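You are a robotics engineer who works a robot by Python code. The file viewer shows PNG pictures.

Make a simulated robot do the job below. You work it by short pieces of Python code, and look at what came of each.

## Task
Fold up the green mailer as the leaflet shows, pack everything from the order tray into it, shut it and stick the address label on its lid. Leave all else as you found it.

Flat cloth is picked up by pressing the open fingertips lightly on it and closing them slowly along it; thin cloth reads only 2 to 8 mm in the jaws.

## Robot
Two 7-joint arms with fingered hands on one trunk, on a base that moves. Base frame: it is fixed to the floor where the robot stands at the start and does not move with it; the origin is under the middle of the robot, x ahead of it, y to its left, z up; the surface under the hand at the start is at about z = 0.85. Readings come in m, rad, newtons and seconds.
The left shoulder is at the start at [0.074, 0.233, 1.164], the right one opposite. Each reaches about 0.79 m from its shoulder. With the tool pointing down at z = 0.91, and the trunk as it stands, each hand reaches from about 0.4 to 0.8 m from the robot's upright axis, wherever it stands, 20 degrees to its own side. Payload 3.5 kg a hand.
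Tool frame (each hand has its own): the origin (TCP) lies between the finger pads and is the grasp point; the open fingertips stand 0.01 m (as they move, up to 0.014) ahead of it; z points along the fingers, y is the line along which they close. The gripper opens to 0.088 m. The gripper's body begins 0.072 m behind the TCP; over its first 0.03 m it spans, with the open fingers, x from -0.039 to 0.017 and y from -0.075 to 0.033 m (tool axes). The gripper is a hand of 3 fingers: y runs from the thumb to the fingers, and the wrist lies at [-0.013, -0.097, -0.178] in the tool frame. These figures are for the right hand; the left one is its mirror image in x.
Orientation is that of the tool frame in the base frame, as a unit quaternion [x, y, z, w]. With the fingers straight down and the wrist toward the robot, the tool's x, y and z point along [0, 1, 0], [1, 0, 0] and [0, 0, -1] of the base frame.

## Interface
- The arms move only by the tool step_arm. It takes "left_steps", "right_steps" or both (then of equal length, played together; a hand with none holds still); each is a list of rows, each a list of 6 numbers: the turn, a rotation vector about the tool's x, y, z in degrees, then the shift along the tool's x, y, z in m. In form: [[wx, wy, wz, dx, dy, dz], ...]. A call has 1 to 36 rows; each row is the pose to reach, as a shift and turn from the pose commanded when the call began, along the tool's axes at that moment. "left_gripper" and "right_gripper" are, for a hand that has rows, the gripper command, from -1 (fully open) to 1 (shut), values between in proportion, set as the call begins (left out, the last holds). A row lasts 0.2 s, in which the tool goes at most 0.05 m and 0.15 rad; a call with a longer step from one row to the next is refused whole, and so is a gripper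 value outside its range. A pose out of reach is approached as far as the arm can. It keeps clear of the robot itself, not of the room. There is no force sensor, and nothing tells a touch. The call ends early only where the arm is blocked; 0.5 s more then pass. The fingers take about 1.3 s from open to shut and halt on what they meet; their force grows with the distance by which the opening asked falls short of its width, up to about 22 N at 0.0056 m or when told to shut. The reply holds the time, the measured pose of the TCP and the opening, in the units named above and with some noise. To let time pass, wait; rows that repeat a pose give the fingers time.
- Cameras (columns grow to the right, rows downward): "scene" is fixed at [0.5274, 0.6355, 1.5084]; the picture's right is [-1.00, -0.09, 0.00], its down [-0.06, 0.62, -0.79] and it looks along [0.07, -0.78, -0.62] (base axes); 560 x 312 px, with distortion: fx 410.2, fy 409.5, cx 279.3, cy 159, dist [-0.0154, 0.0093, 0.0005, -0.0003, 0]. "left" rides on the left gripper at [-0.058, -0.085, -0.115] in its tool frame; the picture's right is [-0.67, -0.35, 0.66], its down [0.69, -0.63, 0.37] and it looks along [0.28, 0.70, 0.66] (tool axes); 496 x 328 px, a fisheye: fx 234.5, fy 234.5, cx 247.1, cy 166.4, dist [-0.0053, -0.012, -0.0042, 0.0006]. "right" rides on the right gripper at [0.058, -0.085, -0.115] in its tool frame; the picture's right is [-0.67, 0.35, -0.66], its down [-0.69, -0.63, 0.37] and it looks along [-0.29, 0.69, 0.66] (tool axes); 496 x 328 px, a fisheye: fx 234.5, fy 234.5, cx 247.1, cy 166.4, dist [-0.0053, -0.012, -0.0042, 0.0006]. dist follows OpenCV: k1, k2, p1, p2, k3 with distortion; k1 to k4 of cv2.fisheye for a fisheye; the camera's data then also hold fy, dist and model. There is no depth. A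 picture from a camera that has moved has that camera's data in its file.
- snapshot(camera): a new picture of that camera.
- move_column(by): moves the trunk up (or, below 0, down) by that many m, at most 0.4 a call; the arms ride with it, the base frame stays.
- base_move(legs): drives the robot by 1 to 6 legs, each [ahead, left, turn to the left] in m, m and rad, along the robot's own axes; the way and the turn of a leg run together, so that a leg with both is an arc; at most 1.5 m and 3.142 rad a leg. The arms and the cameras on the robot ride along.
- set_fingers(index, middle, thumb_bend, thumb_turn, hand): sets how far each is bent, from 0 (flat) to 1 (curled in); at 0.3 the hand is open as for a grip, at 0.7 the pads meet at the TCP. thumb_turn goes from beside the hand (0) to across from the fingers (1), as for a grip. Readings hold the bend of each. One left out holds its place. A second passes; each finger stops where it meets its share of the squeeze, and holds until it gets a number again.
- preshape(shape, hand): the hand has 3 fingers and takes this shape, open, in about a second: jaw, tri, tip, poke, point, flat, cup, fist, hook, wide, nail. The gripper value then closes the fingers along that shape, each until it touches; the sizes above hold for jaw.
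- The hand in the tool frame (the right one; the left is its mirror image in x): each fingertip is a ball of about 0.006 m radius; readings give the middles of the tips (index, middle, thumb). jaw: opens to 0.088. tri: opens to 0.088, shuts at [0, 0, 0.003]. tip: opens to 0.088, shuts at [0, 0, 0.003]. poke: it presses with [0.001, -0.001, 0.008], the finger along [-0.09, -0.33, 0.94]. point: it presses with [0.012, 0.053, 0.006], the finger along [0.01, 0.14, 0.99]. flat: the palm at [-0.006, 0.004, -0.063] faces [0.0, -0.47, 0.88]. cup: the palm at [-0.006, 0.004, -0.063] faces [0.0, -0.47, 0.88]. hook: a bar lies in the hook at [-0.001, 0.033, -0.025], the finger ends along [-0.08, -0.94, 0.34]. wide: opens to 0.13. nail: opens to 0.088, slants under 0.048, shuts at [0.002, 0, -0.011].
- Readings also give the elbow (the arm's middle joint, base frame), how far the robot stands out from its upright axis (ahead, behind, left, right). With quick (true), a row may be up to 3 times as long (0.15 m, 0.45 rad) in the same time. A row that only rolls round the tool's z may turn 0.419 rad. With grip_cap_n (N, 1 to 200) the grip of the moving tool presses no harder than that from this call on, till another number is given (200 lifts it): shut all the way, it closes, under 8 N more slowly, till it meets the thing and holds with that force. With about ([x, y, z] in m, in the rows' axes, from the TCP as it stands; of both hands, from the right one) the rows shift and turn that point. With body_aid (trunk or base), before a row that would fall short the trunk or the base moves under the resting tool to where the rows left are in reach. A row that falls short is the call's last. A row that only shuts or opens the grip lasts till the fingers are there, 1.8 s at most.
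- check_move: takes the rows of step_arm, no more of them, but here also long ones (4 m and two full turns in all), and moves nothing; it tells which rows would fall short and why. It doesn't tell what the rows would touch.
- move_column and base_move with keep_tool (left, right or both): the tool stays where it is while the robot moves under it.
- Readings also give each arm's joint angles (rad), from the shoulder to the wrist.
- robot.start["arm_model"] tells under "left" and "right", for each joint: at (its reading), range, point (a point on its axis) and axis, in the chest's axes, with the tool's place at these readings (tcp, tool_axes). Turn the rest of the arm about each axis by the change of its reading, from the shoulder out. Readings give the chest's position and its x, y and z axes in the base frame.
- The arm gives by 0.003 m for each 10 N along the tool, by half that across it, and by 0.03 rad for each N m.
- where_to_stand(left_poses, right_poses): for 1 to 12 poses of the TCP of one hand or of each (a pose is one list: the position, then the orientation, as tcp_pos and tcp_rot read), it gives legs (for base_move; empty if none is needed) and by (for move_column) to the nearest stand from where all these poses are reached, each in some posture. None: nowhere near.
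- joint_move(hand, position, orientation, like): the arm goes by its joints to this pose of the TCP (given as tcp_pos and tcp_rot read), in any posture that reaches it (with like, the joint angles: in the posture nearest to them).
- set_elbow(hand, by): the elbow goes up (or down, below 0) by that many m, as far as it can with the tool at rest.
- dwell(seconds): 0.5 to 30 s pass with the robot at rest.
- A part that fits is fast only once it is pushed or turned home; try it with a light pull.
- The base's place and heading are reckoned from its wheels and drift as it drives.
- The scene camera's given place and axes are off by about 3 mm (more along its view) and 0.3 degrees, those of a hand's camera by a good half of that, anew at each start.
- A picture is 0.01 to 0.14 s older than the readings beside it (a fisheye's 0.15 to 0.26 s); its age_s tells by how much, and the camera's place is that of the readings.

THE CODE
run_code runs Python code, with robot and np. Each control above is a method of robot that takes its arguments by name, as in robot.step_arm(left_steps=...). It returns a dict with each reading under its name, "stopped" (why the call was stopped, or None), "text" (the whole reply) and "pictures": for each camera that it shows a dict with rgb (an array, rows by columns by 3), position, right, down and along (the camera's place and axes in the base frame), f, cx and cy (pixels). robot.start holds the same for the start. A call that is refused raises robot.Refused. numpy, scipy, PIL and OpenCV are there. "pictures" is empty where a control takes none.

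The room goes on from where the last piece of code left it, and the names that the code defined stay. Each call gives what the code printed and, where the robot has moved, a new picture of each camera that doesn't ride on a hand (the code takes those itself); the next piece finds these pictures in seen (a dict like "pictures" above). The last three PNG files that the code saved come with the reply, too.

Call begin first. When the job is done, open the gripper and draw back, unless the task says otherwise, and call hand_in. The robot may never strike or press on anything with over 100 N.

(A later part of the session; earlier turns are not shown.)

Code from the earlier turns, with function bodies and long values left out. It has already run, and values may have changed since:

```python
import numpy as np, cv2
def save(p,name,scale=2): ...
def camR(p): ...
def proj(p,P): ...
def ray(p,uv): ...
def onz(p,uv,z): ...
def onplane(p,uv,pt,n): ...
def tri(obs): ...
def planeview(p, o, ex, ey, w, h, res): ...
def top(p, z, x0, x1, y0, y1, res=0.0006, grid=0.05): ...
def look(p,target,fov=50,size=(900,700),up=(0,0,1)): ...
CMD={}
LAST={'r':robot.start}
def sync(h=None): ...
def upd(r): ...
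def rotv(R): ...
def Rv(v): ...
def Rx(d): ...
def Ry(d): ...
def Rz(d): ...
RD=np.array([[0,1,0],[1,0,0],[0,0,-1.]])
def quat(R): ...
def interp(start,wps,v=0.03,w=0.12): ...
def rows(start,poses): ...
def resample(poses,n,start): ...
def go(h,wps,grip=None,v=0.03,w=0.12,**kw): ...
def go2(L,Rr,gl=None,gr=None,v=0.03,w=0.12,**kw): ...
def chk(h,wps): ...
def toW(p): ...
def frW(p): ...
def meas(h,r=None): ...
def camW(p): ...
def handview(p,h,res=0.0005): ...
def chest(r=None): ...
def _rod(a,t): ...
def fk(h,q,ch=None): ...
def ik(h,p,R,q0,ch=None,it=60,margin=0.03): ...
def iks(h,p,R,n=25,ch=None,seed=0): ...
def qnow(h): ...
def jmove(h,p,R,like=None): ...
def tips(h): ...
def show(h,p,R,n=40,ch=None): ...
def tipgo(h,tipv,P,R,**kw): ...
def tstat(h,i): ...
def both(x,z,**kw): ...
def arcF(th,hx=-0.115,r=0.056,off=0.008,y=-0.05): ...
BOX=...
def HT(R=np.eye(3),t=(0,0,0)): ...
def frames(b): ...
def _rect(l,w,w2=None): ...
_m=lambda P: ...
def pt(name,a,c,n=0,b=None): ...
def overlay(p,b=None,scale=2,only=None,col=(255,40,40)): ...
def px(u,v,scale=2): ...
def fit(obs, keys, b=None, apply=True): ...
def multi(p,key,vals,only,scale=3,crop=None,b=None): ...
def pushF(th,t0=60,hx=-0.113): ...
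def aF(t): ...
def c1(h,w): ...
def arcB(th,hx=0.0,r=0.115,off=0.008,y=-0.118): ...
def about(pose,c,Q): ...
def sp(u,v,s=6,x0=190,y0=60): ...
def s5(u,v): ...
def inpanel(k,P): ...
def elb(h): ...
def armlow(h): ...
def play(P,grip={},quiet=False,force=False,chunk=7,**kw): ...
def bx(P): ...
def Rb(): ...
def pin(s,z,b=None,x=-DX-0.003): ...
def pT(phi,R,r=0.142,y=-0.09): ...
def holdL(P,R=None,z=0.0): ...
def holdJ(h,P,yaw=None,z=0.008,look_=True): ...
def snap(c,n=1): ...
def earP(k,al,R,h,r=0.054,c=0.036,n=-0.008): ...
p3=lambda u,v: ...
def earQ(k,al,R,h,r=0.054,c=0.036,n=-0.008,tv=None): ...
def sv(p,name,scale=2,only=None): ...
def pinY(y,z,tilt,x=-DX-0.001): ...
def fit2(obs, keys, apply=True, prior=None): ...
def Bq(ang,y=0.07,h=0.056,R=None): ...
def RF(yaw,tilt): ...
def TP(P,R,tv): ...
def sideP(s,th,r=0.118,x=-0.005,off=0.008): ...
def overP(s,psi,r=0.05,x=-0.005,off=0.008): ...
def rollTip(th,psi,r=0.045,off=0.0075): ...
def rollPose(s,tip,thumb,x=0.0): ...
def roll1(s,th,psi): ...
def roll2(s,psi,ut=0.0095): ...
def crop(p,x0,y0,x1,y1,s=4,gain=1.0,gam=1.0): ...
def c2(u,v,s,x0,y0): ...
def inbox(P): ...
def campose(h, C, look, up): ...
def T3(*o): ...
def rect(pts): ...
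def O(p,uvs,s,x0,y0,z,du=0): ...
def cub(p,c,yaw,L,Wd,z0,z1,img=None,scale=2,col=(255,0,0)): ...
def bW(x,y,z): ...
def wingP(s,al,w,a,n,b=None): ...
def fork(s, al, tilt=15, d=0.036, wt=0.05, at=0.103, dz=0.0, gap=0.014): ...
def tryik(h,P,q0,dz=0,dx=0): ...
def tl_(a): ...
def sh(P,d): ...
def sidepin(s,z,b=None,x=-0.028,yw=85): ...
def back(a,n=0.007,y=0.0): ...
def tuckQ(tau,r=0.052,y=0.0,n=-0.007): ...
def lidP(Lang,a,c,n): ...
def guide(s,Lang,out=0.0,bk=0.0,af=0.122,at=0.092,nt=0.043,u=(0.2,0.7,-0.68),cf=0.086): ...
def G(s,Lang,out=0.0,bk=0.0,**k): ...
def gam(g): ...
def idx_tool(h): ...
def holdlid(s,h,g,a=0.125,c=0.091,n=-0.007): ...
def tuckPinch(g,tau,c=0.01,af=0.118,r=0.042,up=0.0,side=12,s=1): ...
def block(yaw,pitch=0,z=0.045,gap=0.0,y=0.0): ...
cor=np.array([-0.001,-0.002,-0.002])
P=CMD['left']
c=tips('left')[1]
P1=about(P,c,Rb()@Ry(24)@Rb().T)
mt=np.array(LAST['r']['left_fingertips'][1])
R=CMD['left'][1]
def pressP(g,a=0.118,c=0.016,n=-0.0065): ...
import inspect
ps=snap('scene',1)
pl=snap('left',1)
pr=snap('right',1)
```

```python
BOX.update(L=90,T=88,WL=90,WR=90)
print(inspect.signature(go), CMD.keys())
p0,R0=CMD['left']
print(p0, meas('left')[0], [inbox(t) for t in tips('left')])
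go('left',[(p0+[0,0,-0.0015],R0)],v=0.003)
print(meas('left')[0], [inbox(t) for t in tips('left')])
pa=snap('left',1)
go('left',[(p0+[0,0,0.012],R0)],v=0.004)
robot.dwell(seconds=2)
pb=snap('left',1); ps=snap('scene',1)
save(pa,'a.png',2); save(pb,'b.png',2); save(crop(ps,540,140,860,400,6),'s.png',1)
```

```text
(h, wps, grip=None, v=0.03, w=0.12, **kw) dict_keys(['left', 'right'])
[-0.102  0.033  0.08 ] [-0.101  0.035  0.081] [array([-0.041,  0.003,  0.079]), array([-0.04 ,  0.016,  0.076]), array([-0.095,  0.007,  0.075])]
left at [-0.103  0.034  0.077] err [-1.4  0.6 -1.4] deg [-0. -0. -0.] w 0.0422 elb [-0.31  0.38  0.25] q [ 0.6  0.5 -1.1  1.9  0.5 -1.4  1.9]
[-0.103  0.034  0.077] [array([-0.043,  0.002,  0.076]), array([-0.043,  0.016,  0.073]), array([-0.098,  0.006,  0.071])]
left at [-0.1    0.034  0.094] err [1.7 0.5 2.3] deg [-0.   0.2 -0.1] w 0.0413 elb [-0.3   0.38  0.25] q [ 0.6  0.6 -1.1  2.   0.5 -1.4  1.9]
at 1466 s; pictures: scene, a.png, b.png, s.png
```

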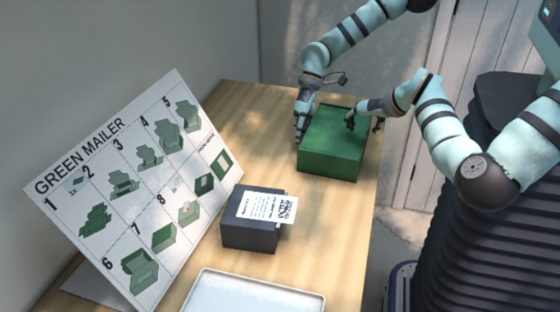

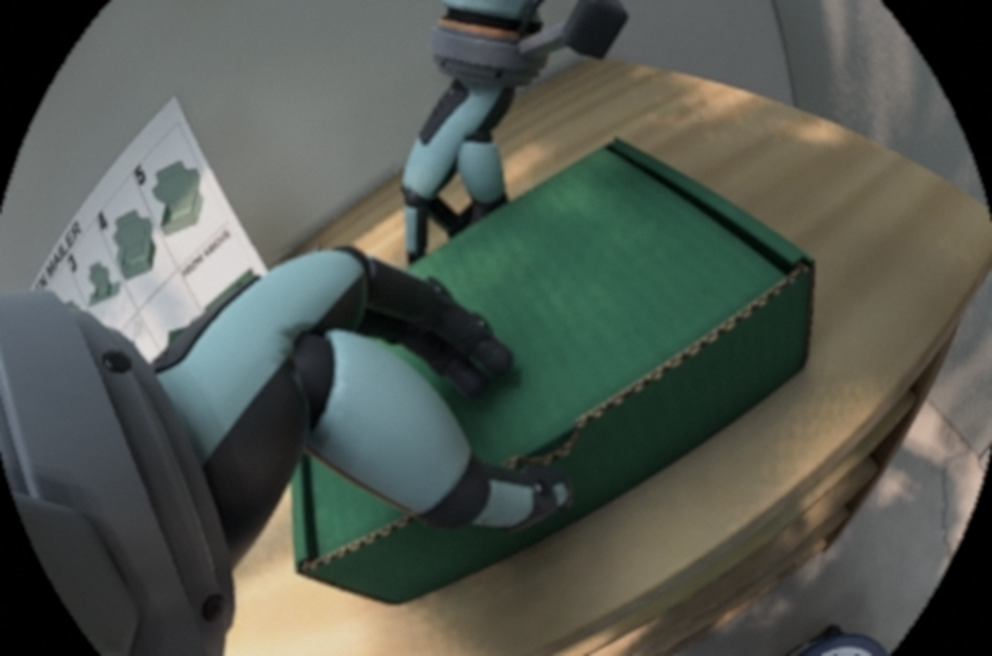

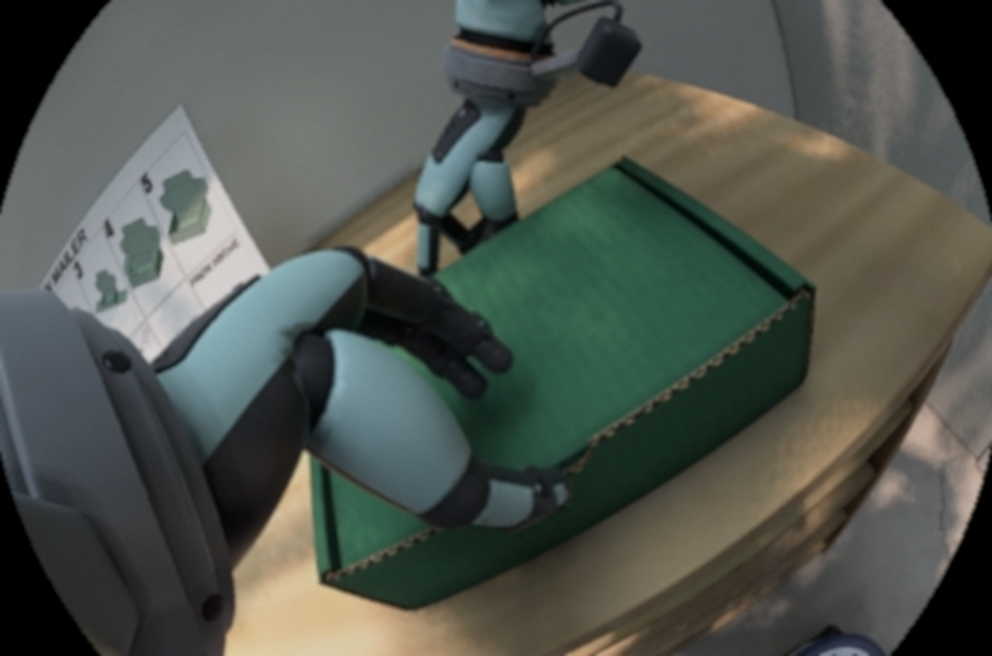

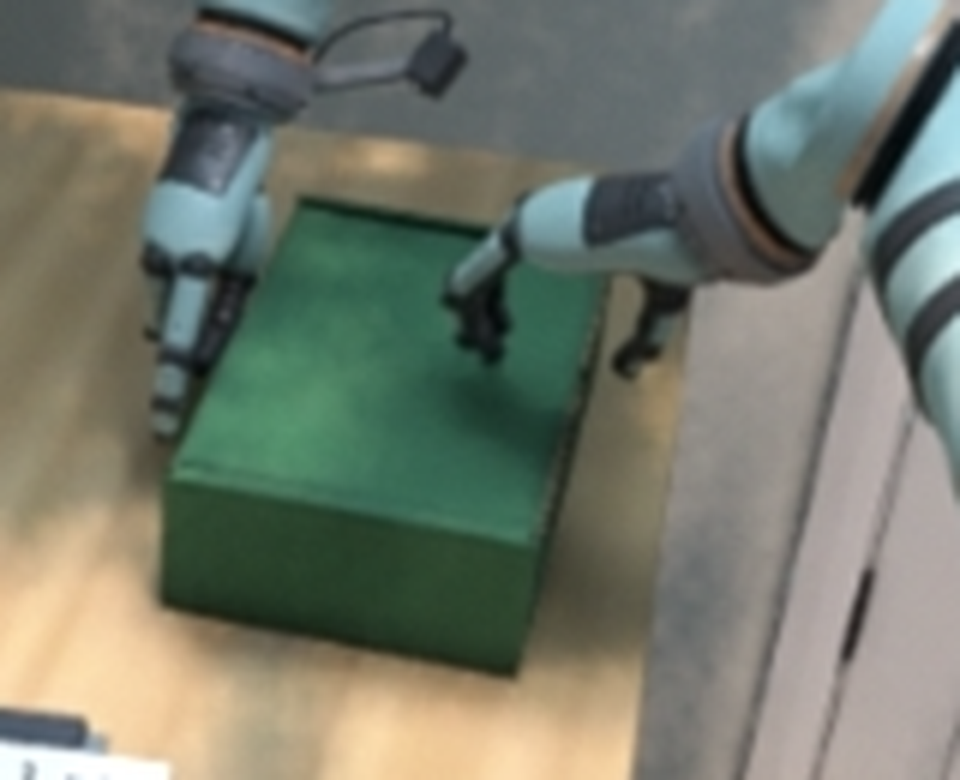

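```python
pr0,Rr0=CMD['right']
print(pr0, tips('right'), elb('right') if True else 0)
go('right',[(pr0+[0.015,0,0.003],Rr0),(pr0+[0.015,0,0.10],Rr0)],v=0.02)
p0,R0=CMD['left']
go('left',[(p0+[-0.005,0,0.06],R0)],v=0.02)
ps=snap('scene',1); pl=snap('left',1); pr=snap('right',1)
save(ps,'s.png',2); save(pl,'l.png',2); save(pr,'r.png',2)
```

```text
[ 0.058 -0.009  0.03 ] [[ 0.062  0.047  0.029]
 [ 0.063 -0.015  0.077]
 [ 0.051  0.022  0.052]] [-0.192 -0.18   0.363]
Traceback (most recent call last):
  File "code211", line 3, in <module>
    go('right',[(pr0+[0.015,0,0.003],Rr0),(pr0+[0.015,0,0.10],Rr0)],v=0.02)
    ~~^^^^^^^^^^^^^^^^^^^^^^^^^^^^^^^^^^^^^^^^^^^^^^^^^^^^^^^^^^^^^^^^^^^^^
  File "code62", line 16, in play
    if 'every row is in reach' not in t or 'short' in t: raise RuntimeError('CHECK: '+t.split('\n')[0])
                                                         ^^^^^^^^^^^^^^^^^^^^^^^^^^^^^^^^^^^^^^^^^^^^^^
RuntimeError: CHECK: right hand would fall short: row 1 (row 1: the arm is stretched; short by 0.01 m and 0.0 rad; another posture of the arm reaches the last pose; with body_aid the robot looks for a place from which the rows are in reach)
at 1466 s; pictures: scene
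```

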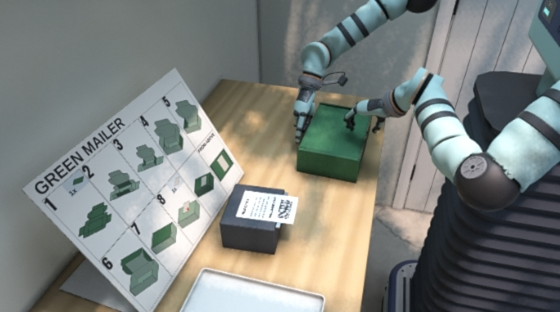

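```python
pr0,Rr0=CMD['right']
wl=np.array([-0.013,-0.097,-0.178]); w0=pr0+Rr0@wl; print(w0, chest() if callable(chest) else chest)
R1=Ry(-6)@Rr0; p1=w0+np.array([-0.004,-0.003,0.002])-R1@wl
print(p1-pr0)
wps=[(p1,R1),(p1+[0,-0.01,0.05],R1),(p1+[-0.005,-0.03,0.11],R1)]
print(c1('right',wps))
```

```text
[ 0.042 -0.105  0.208] (array([-0.525,  0.022,  0.461]), array([[ 1.   ,  0.01 ,  0.017],
       [-0.01 ,  1.   ,  0.   ],
       [-0.017, -0.   ,  1.   ]]))
[ 0.015 -0.003  0.005]
every row is in reach
at 1466 s; pictures: scene
```

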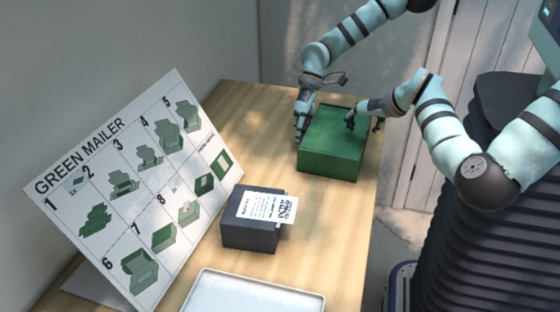

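```python
go('right',wps,v=0.02)
p0,R0=CMD['left']
go('left',[(p0+[-0.005,0,0.06],R0)],v=0.02)
ps=snap('scene',1); pl=snap('left',1); pr=snap('right',1)
save(ps,'s.png',2); save(pl,'l.png',2); save(pr,'r.png',2)
```

```text
right at [ 0.066 -0.041  0.145] err [-2.   0.5  0.3] deg [-0.1  0.  -0.4] w 0.0001 elb [-0.17 -0.26  0.49] q [ 1.6  0.5 -2.2  1.1 -0.2  0.5  1.6]
left at [-0.106  0.034  0.152] err [ 0.6  1.4 -0.3] deg [-0.   0.2 -0.1] w 0.0413 elb [-0.28  0.38  0.26] q [ 0.6  0.6 -1.   2.1  0.7 -1.6  1.9]
at 1471 s; pictures: scene, s.png, l.png, r.png
```

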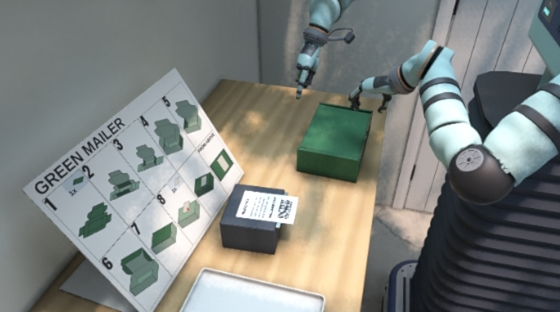

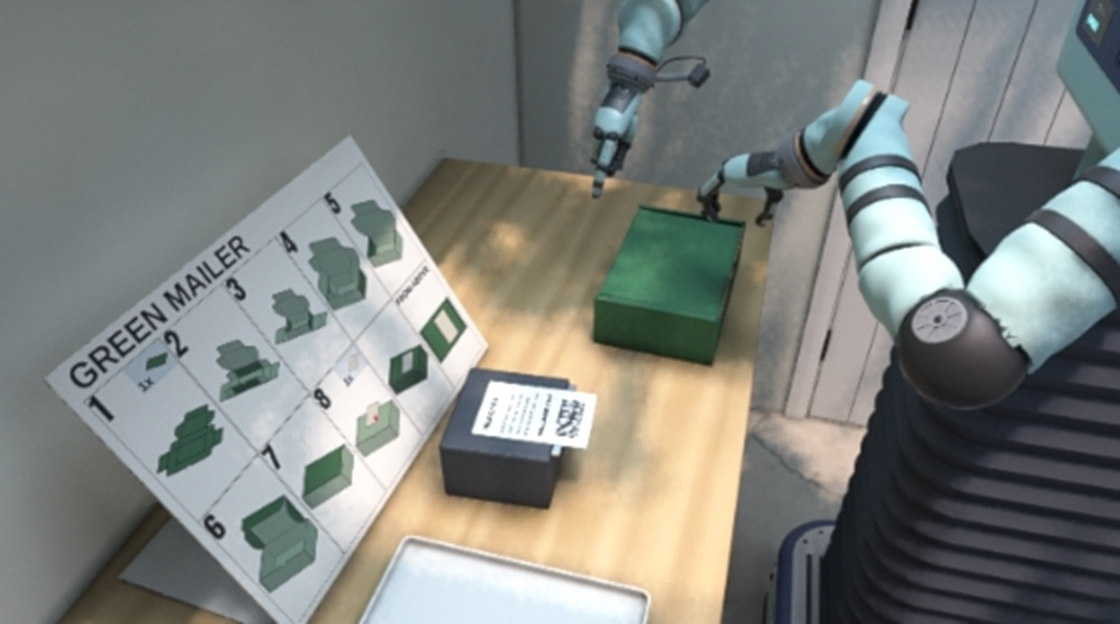

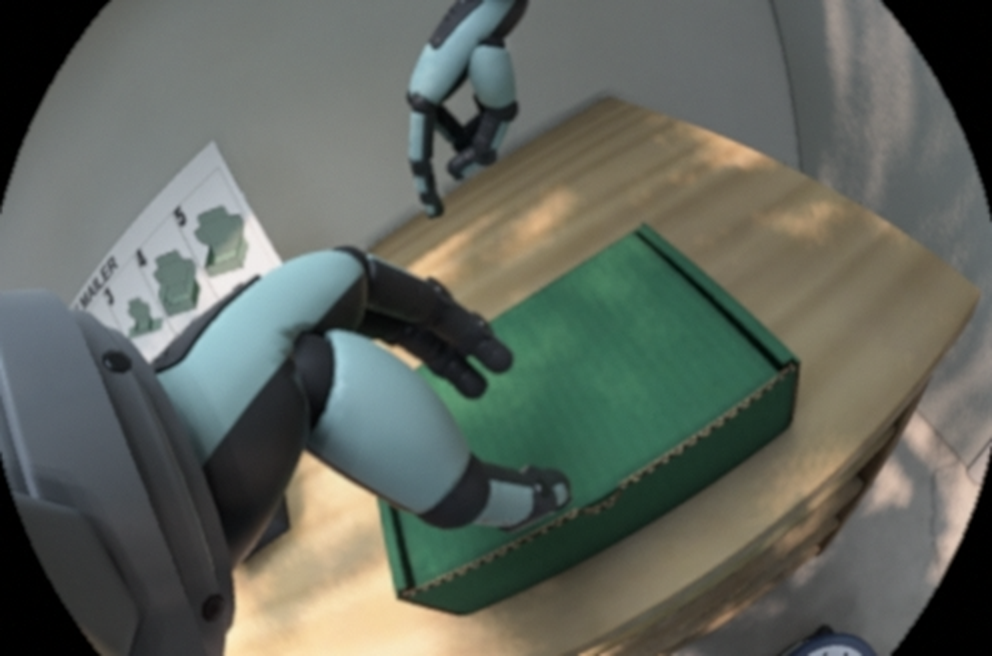

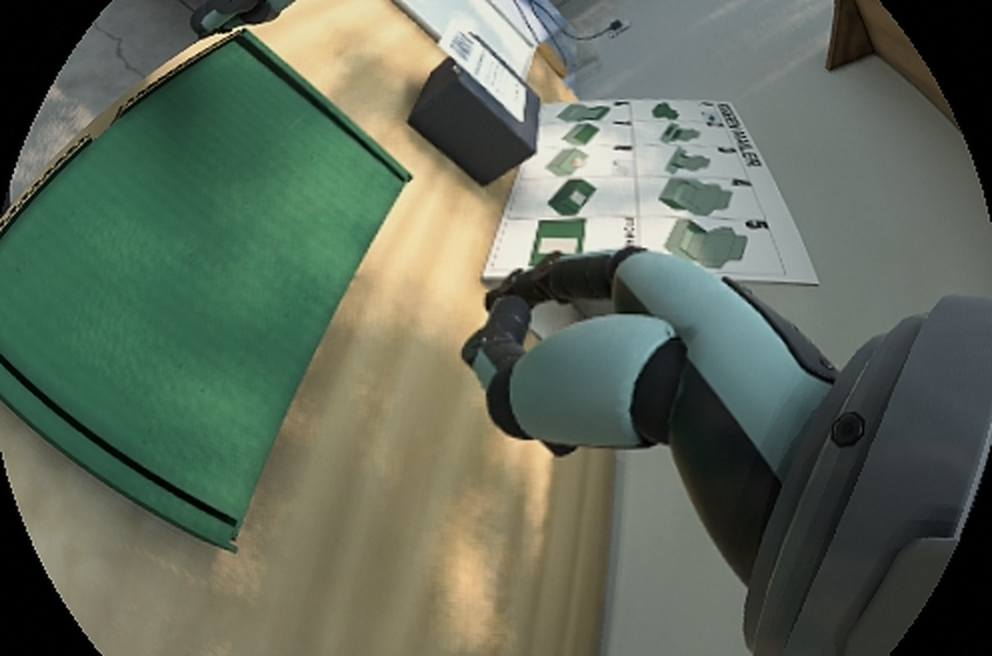

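```python
pr0,Rr0=CMD['right']
w=[(np.array([0.0,-0.15,0.24]),Rr0),(np.array([-0.05,-0.22,0.26]),Rz(40)@RD)]
print(c1('right',w))
p0,R0=CMD['left']; print(R0)
wl_=[(np.array([-0.07,0.15,0.19]),R0),(np.array([-0.03,0.36,0.17]),RD)]
print(c1('left',wl_))
am=robot.start['arm_model']
for h in ['left','right']:
    print(h,[np.round(j['range'],2).tolist() for j in am[h]['joints']] if 'joints' in am[h] else am[h])
```

```text
every row is in reach
[[ 0.076  0.995  0.07 ]
 [ 0.952 -0.051 -0.302]
 [-0.297  0.089 -0.951]]
every row is in reach
left {'at': [1.79996, 0.89832, -1.16396, 2.07572, 1.88269, -1.99631, 2.21046], 'range': [[-1.15192, 2.96706], [-0.40143, 2.56563], [-2.56563, 2.56563], [0.03491, 2.51327], [-2.86234, 2.86234], [-2.86234, 2.86234], [-3.00197, 3.00197]], 'point': [[0.0364, 0.174, 0.0007], [0.0557, 0.2342, 0.024], [0.1283, 0.2779, 0.0555], [0.3096, 0.3544, 0.1362], [0.3332, 0.2631, 0.1539], [0.3279, 0.0692, 0.1651], [0.367, 0.0691, 0.1265]], 'axis': [[0.0008, -0.9556, -0.2947], [-0.2301, -0.2869, 0.9299], [-0.8036, -0.4829, -0.3478], [0.4285, -0.0639, -0.9013], [0.0273, 0.998, -0.0578], [-0.8445, 0.516, -0.1433], [-0.7111, 0.0007, 0.7031]], 'slides': [False, False, False, False, False, False, False], 'tcp': [0.4495, 0.0563, 0.0032], 'tool_axes': [[-0.0007, 1.0, -0.0017], [0.9895, 0.0009, 0.1448], [0.1448, -0.0016, -0.9895]]}
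right {'at': [1.36118, 1.61373, -0.7477, 2.09335, -2.19004, 1.66958, -2.76321], 'range': [[-1.15192, 2.96706], [-0.40143, 2.56563], [-2.56563, 2.56563], [0.03491, 2.51327], [-2.86234, 2.86234], [-2.86234, 2.86234], [-3.00197, 3.00197]], 'point': [[0.0363, -0.172, 0.001], [0.0557, -0.2347, 0.0162], [0.0781, -0.3196, 0.0376], [0.1533, -0.5078, 0.1021], [0.2226, -0.4569, 0.1446], [0.3324, -0.309, 0.2067], [0.3715, -0.309, 0.168]], 'axis': [[-0.001, -0.9551, 0.2964], [-0.2053, -0.2899, -0.9348], [0.2478, -0.9394, 0.2369], [-0.5546, 0.0629, 0.8297], [0.5647, 0.7608, 0.3198], [0.1303, 0.8043, -0.5797], [0.7107, -0.0003, -0.7035]], 'slides': [False, False, False, False, False, False, False], 'tcp': [0.4539, -0.2964, 0.0447], 'tool_axes': [[-0.0002, 1.0, -0.0006], [0.9895, 0.0003, 0.1443], [0.1443, -0.0006, -0.9895]]}
at 1471 s; pictures: scene
```

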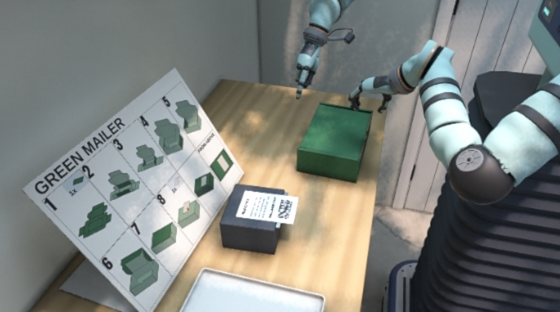

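```python
go('right',w,v=0.035)
go('left',wl_,grip=-1,v=0.035)
ps=snap('scene',1); pl1=snap('left',2); pr=snap('right',1)
save(ps,'s.png',2); save(pl1,'l.png',2); save(pr,'r.png',2)
```

```text
right at [-0.051 -0.22   0.26 ] err [-0.6 -0.2 -0.1] deg [-0.1  0.1  0.3] w 0.0001 elb [-0.29 -0.4   0.64] q [ 2.2  1.2 -2.6  2.  -1.1  0.1  3. ]
left at [-0.029  0.36   0.167] err [ 1.5 -0.1 -3.2] deg [-0.2  0.3  0.1] w 0.082 elb [-0.36  0.54  0.41] q [ 0.6  1.3 -0.8  1.9  1.1 -1.1  1.2]
at 1478 s; pictures: scene, s.png, l.png, r.png
```

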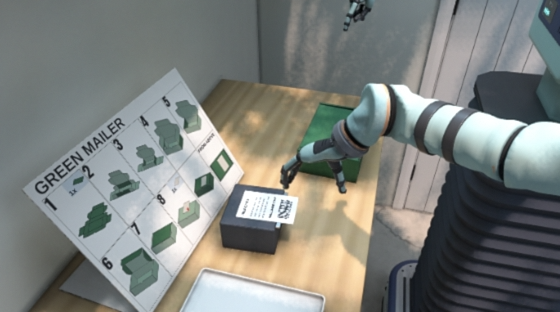

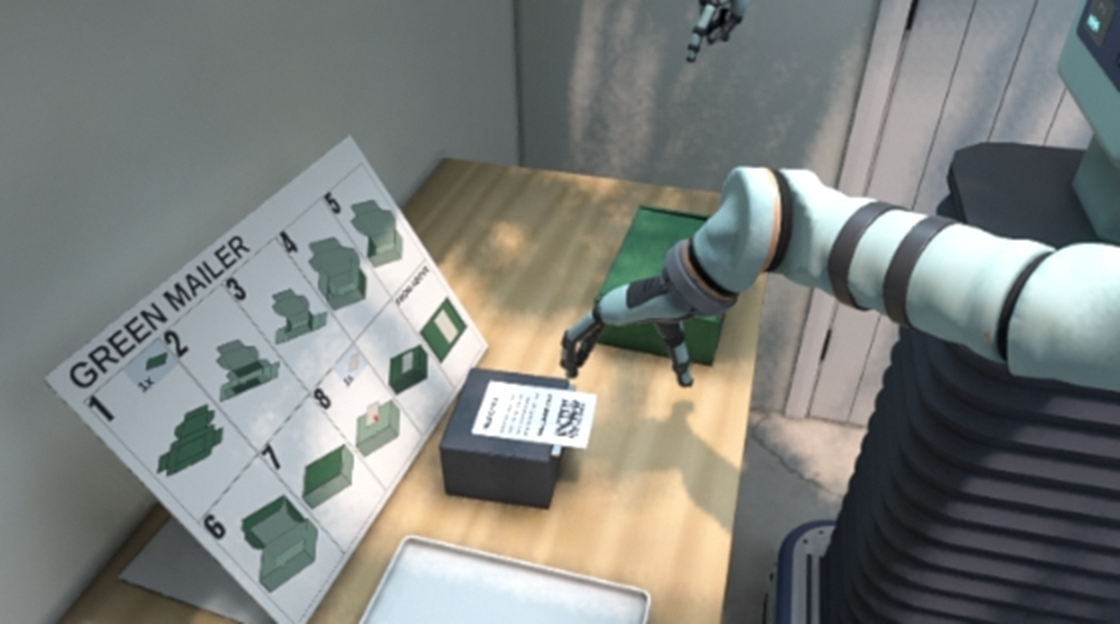

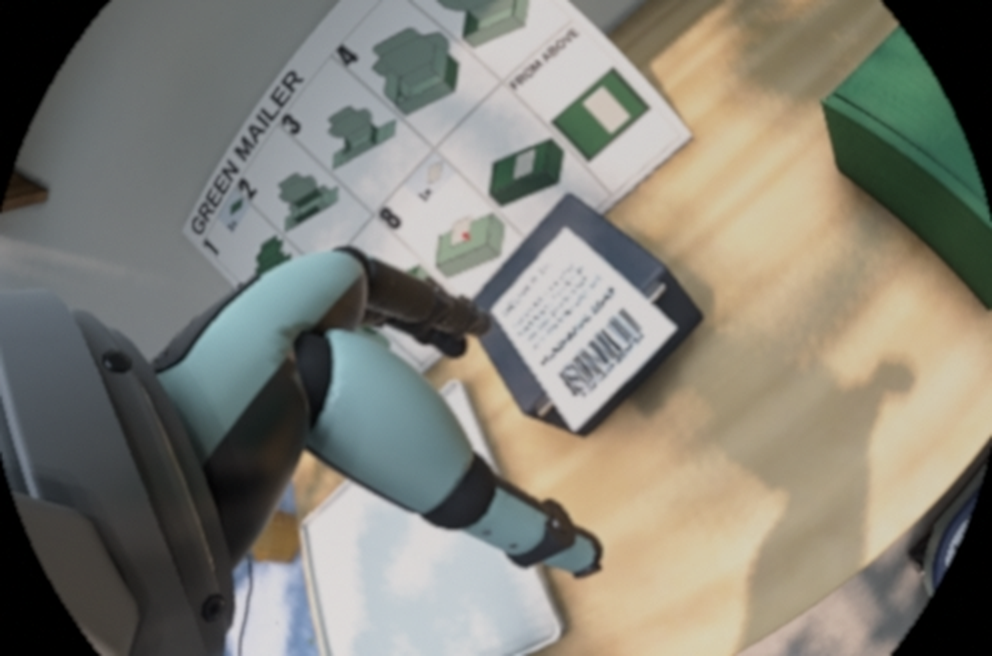

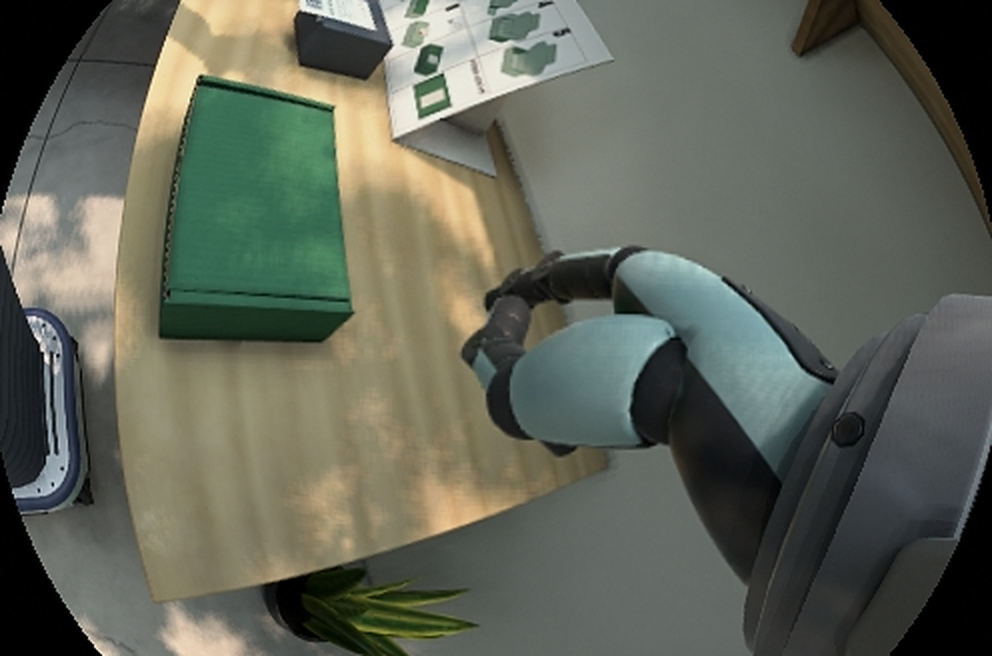

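```python
save(crop(pl1,440,170,740,460,8),'a.png',1); save(crop(ps,420,350,640,520,10),'b.png',1); save(crop(pl1,400,20,700,300,8),'c.png',1)
```

```text
at 1478 s; pictures: a.png, b.png, c.png
```

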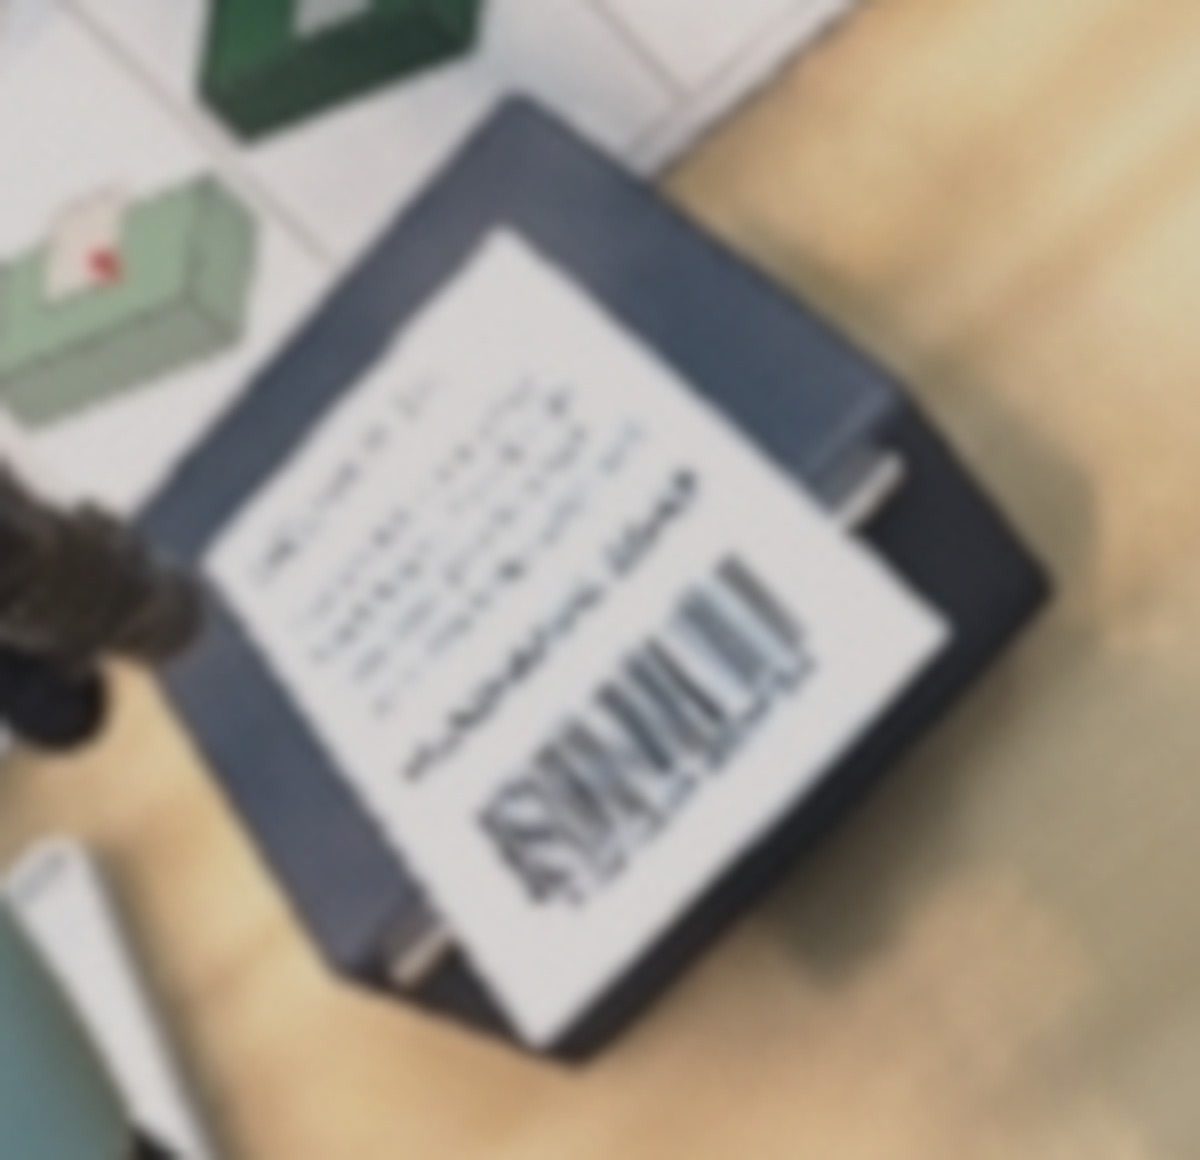

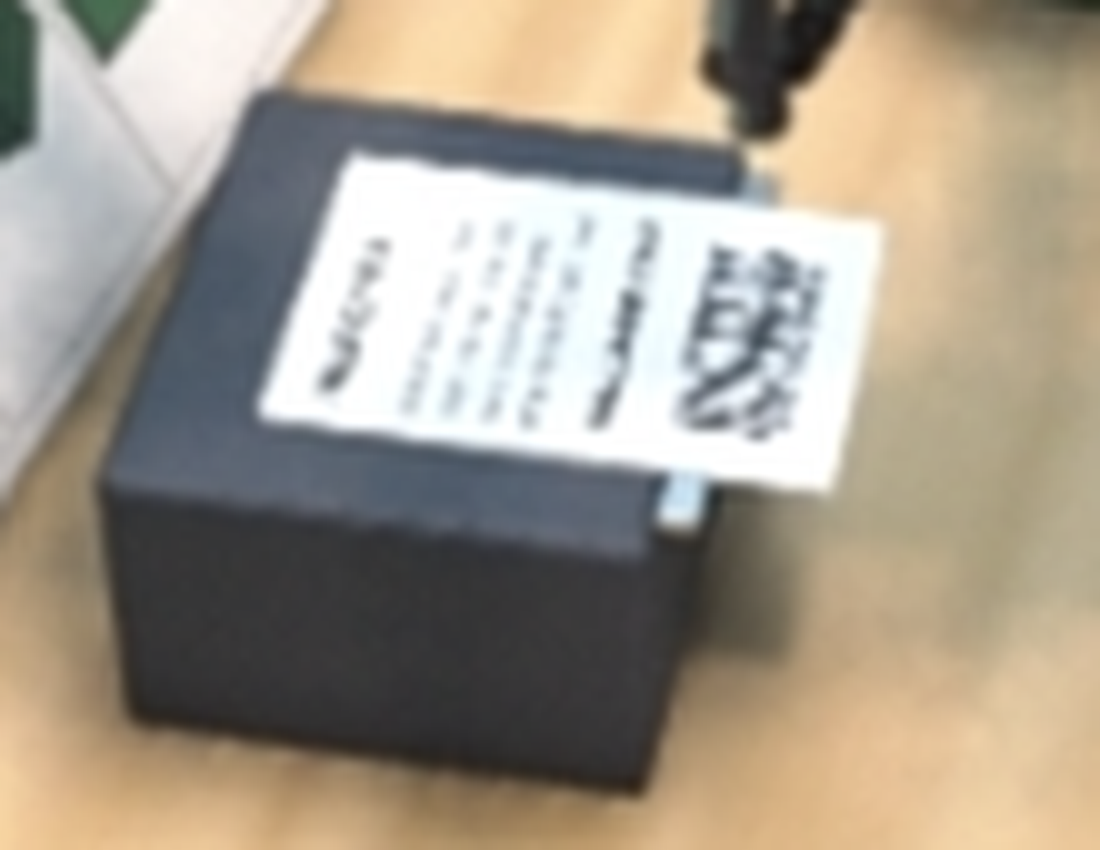

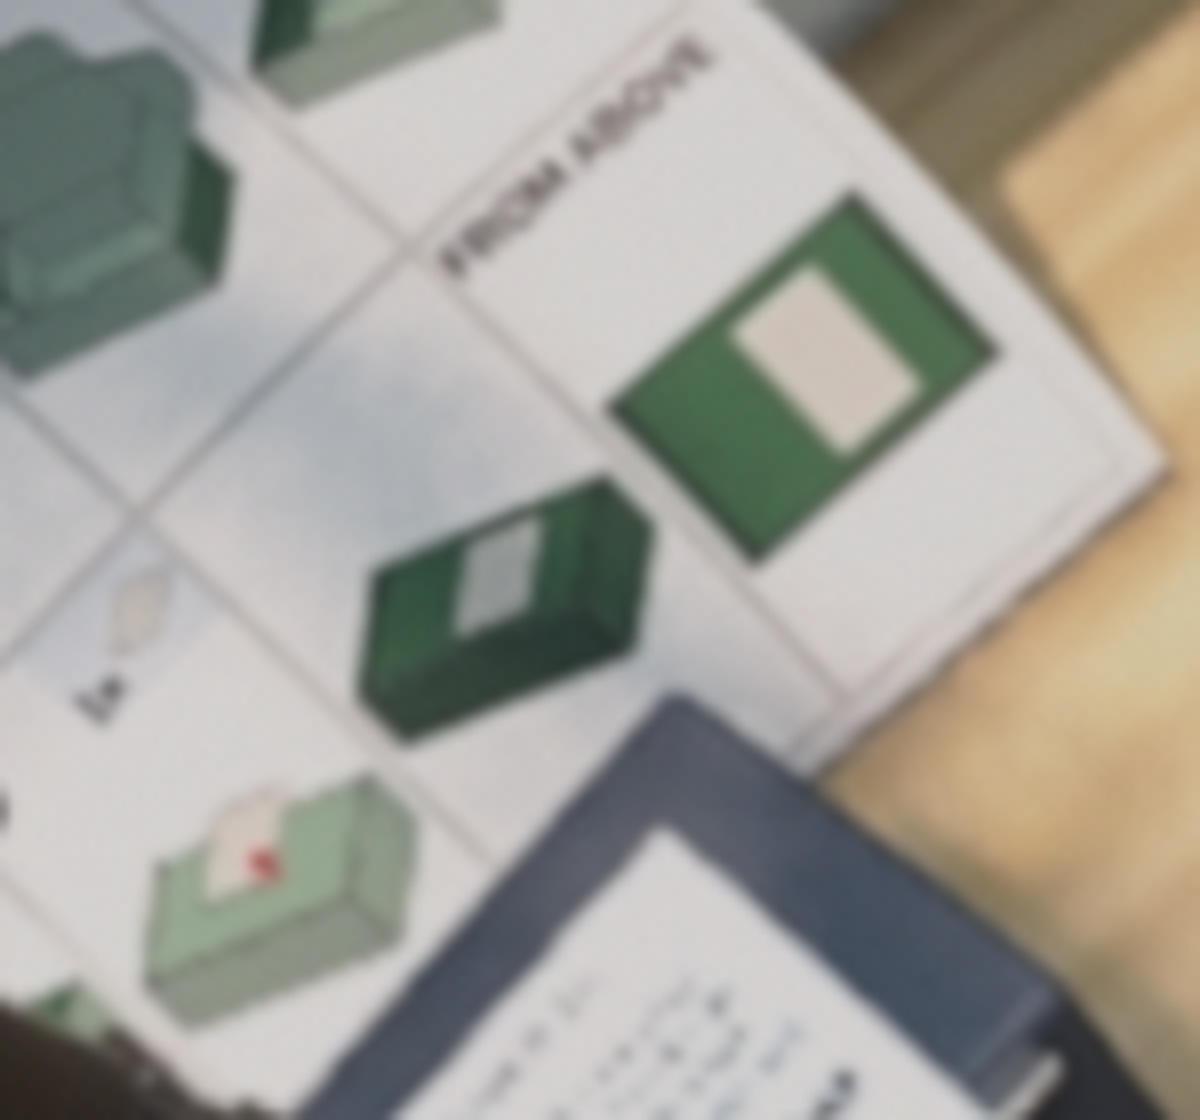

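```python
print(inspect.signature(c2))
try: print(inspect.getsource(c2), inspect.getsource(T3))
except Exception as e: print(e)
A=lambda u,v:(pl1,)+tuple(c2(u,v,8,440,170)); B=lambda u,v:(ps,)+tuple(c2(u,v,10,420,350))
for n,a,b in [('far right',(500,224),(350,150)),('far left',(203,562),(255,418)),('near right',(955,630),(886,222)),('near left',(538,1052),(832,494)),
  ('blk far right',(515,88),(258,90)),('blk near right top',(900,385),(742,148)),('blk near left top',(335,975),(645,558)),('blk near left bot',(578,1072),(648,795)),('strip L',(405,985),(700,525)),('strip R',(905,462),(778,178))]:
    print(n,T3(A(*a),B(*b)))
# leaflet homography
import cv2
def und(p,uvs):
    o=[]
    for u,v in uvs:
        uv=np.asarray(px(*c2(u,v,8,400,20)),float).reshape(1,1,2)
        K=np.array([[234.5,0,247.1],[0,234.5,166.4],[0,0,1]])
        o.append(cv2.fisheye.undistortPoints(uv,K,np.array([-0.0053,-0.012,-0.0042,0.0006])).ravel())
    return np.array(o,np.float32)
src=und(pl1,[(603,407),(853,186),(1002,352),(753,569)])
dst=np.array([[0,0],[0.232,0],[0.232,0.1516],[0,0.1516]],np.float32)
H=cv2.getPerspectiveTransform(src,dst)
lab=cv2.perspectiveTransform(und(pl1,[(728,333),(812,261),(925,386),(843,459)])[None],H)[0]
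print(lab, lab.mean(0)-[0.116,0.0758])
```

```text
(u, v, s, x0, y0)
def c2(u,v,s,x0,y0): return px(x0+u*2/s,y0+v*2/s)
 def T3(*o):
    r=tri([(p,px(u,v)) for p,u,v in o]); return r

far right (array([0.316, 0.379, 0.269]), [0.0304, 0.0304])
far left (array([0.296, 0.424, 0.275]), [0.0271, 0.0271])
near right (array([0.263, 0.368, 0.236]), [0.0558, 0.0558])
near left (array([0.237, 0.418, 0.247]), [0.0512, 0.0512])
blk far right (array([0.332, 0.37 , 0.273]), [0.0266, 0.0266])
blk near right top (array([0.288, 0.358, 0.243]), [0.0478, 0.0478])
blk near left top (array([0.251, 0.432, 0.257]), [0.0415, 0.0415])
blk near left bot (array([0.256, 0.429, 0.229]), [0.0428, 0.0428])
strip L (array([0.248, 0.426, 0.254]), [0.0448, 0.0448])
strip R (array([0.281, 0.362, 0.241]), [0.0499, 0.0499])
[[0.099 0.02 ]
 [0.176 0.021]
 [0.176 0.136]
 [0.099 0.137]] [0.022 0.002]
at 1478 s; pictures: none, as the robot has not moved
```

```python
A=lambda u,v:(pl1,c2(u,v,8,440,170)); B=lambda u,v:(ps,c2(u,v,10,420,350))
PP={}
for n,a,b in [('far right',(500,224),(350,150)),('far left',(203,562),(255,418)),('near right',(955,630),(886,222)),('near left',(538,1052),(832,494)),
  ('blk far right',(515,88),(258,90)),('blk near right top',(900,385),(742,148)),('blk near left top',(335,975),(645,558)),('blk near left bot',(578,1072),(648,795)),('strip L',(405,985),(700,525)),('strip R',(905,462),(778,178))]:
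    r=tri([A(*a),B(*b)]); PP[n]=r[0]; print(n,np.round(r[0],4),r[1])
```

```text
far right [0.124 0.31  0.07 ] [0.0061, 0.0061]
far left [0.119 0.388 0.069] [0.0072, 0.0072]
near right [0.01  0.303 0.068] [0.0053, 0.0053]
near left [0.004 0.381 0.069] [0.0062, 0.0062]
blk far right [0.152 0.291 0.066] [0.0066, 0.0066]
blk near right top [0.045 0.285 0.066] [0.0057, 0.0057]
blk near left top [0.036 0.403 0.067] [0.0075, 0.0075]
blk near left bot [ 0.036  0.403 -0.005] [0.0073, 0.0073]
strip L [0.027 0.394 0.067] [0.0065, 0.0065]
strip R [0.036 0.292 0.066] [0.0057, 0.0057]
at 1478 s; pictures: none, as the robot has not moved
```

```python
r=jmove('right',np.array([-0.10,-0.24,0.25]),Rz(30)@RD,like=[0.9,1.1,-1,1.9,2,-1.1,-0.2])
print(qnow('right') if True else 0, elb('right'))
robot.preshape(shape='jaw',hand='right')
RU=np.array([[0,-1,0],[0,0,-1],[1,0,0]],float).T   # tool x=-y, y=down, z=+x
print(RU, np.linalg.det(RU))
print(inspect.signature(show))
ps=snap('scene',1); save(ps,'s.png',2)
```

```text
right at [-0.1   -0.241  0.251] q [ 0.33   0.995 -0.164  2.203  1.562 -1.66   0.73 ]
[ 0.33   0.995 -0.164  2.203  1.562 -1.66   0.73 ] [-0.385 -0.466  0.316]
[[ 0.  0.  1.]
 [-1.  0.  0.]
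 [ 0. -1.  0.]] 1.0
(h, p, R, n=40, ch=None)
at 1483 s; pictures: scene, s.png
```

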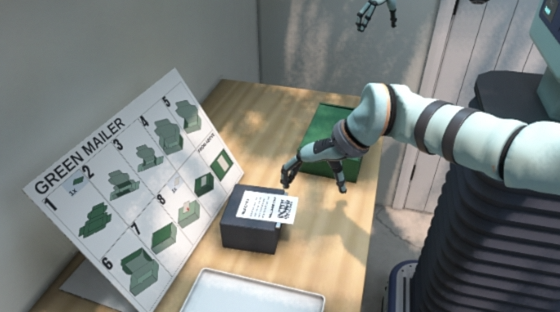

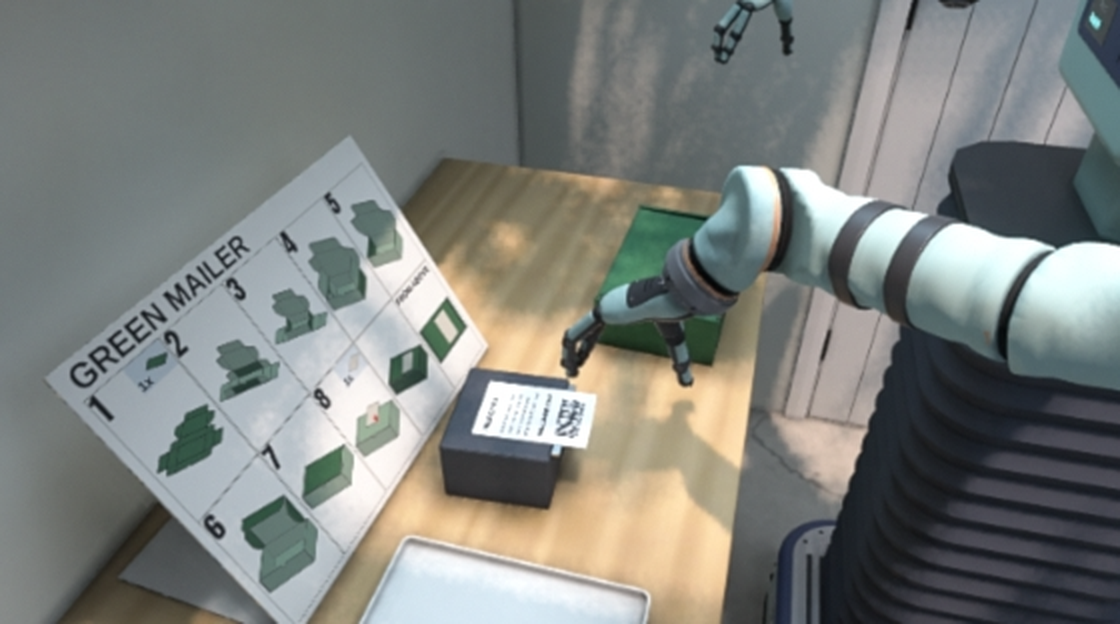

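```python
print('pick'); show('left',np.array([0.018,0.343,0.074]),Rz(3.5)@RU)
print('pre'); show('left',np.array([-0.06,0.343,0.17]),Rz(3.5)@RU)
print('place'); show('left',np.array([-0.075,0.005,0.11]),Rz(-3)@Ry(20)@RU)
print('place yawed'); show('left',np.array([-0.075,0.005,0.11]),Rz(-20)@Ry(20)@RU)
```

```text
pick
    [ 0.06  0.07  0.14  1.64  0.36 -0.9  -2.97] elbow [-0.44  0.29  0.16]
    [ 0.17  0.69 -0.51  1.65  0.21 -0.85 -2.  ] elbow [-0.41  0.44  0.23]
    [ 1.39 -0.35  2.46  1.65  0.41 -1.17  1.43] elbow [-0.23  0.11  0.36]
    [ 1.37  0.83 -2.42  1.66  0.09 -1.07 -0.18] elbow [-0.21  0.41  0.44]
    [ 0.35  0.9  -0.86  1.66  2.83  0.87  1.11] elbow [-0.37  0.48  0.28]
    [ 1.28  0.9  -2.27  1.66  2.66  1.04  2.25] elbow [-0.22  0.43  0.43]
pre
    [-0.1  -0.07  0.23  2.17  0.52 -1.35 -2.97] elbow [-0.49  0.25  0.16]
    [-0.06  0.82 -0.33  2.17  0.42 -1.2  -1.96] elbow [-0.48  0.48  0.25]
    [ 0.36  1.27 -0.96  2.2   0.3  -1.18 -1.29] elbow [-0.4   0.54  0.37]
    [ 0.2   1.18 -0.75  2.19  2.83  1.18  1.03] elbow [-0.42  0.53  0.34]
    [ 1.38  1.25 -2.23  2.2   2.61  1.26  1.94] elbow [-0.28  0.49  0.49]
place
    [ 0.22 -0.17 -0.67  1.71  0.21 -1.83 -1.92] elbow [-0.41  0.19  0.18]
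    [ 2.11 -0.24 -2.53  1.71  1.05 -0.61 -0.1 ] elbow [-0.25  0.06  0.54]
    [ 0.1  -0.33 -0.55  1.7   2.11  1.71 -0.07] elbow [-0.44  0.15  0.19]
    [ 1.48  0.27 -1.91  1.73 -2.83  1.41  1.7 ] elbow [-0.17  0.23  0.43]
    [ 1.57  0.23 -2.    1.73 -2.75  1.32  1.81] elbow [-0.17  0.21  0.45]
place yawed
    [ 0.12 -0.2  -0.54  1.8   0.28 -1.7  -2.43] elbow [-0.44  0.19  0.17]
    [ 2.04 -0.1  -2.53  1.8   0.63 -0.67 -0.08] elbow [-0.22  0.09  0.54]
    [ 0.08 -0.25 -0.5   1.8   2.36  1.68 -0.38] elbow [-0.45  0.17  0.18]
    [ 1.6   0.32 -2.08  1.82 -2.83  1.09  1.76] elbow [-0.17  0.24  0.47]
at 1483 s; pictures: none, as the robot has not moved
```

```python
go('left',[(np.array([-0.05,0.36,0.23]),RD)],grip=0.2,v=0.035)
RP=Rz(3.5)@RU
r=jmove('left',np.array([-0.04,0.345,0.19]),RP,like=[0.1,0.95,-0.55,2.15,0.38,-1.2,-1.75])
go('left',[(np.array([-0.05,0.340,0.12]),RP),(np.array([-0.04,0.340,0.08]),RP)],v=0.025)
ps=snap('scene',1); pl2=snap('left',2)
save(ps,'s.png',2); save(pl2,'l.png',2)
```

```text
left at [-0.05   0.36   0.231] err [0.4 0.5 0.8] deg [-0.2  0.3  0.1] w 0.0332 elb [-0.37  0.55  0.45] q [ 0.6  1.5 -0.8  2.1  1.3 -1.2  1.3]
left at [-0.04   0.344  0.189] q [ 0.127  1.058 -0.52   2.182  0.482 -1.223 -1.695]
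left at [-0.038  0.34   0.081] err [1.8 0.1 0.5] deg [-0.1 -0.4 -0. ] w 0.0347 elb [-0.44  0.48  0.25] q [ 0.1  0.9 -0.6  1.9  0.1 -0.9 -1.7]
at 1489 s; pictures: scene, s.png, l.png
```

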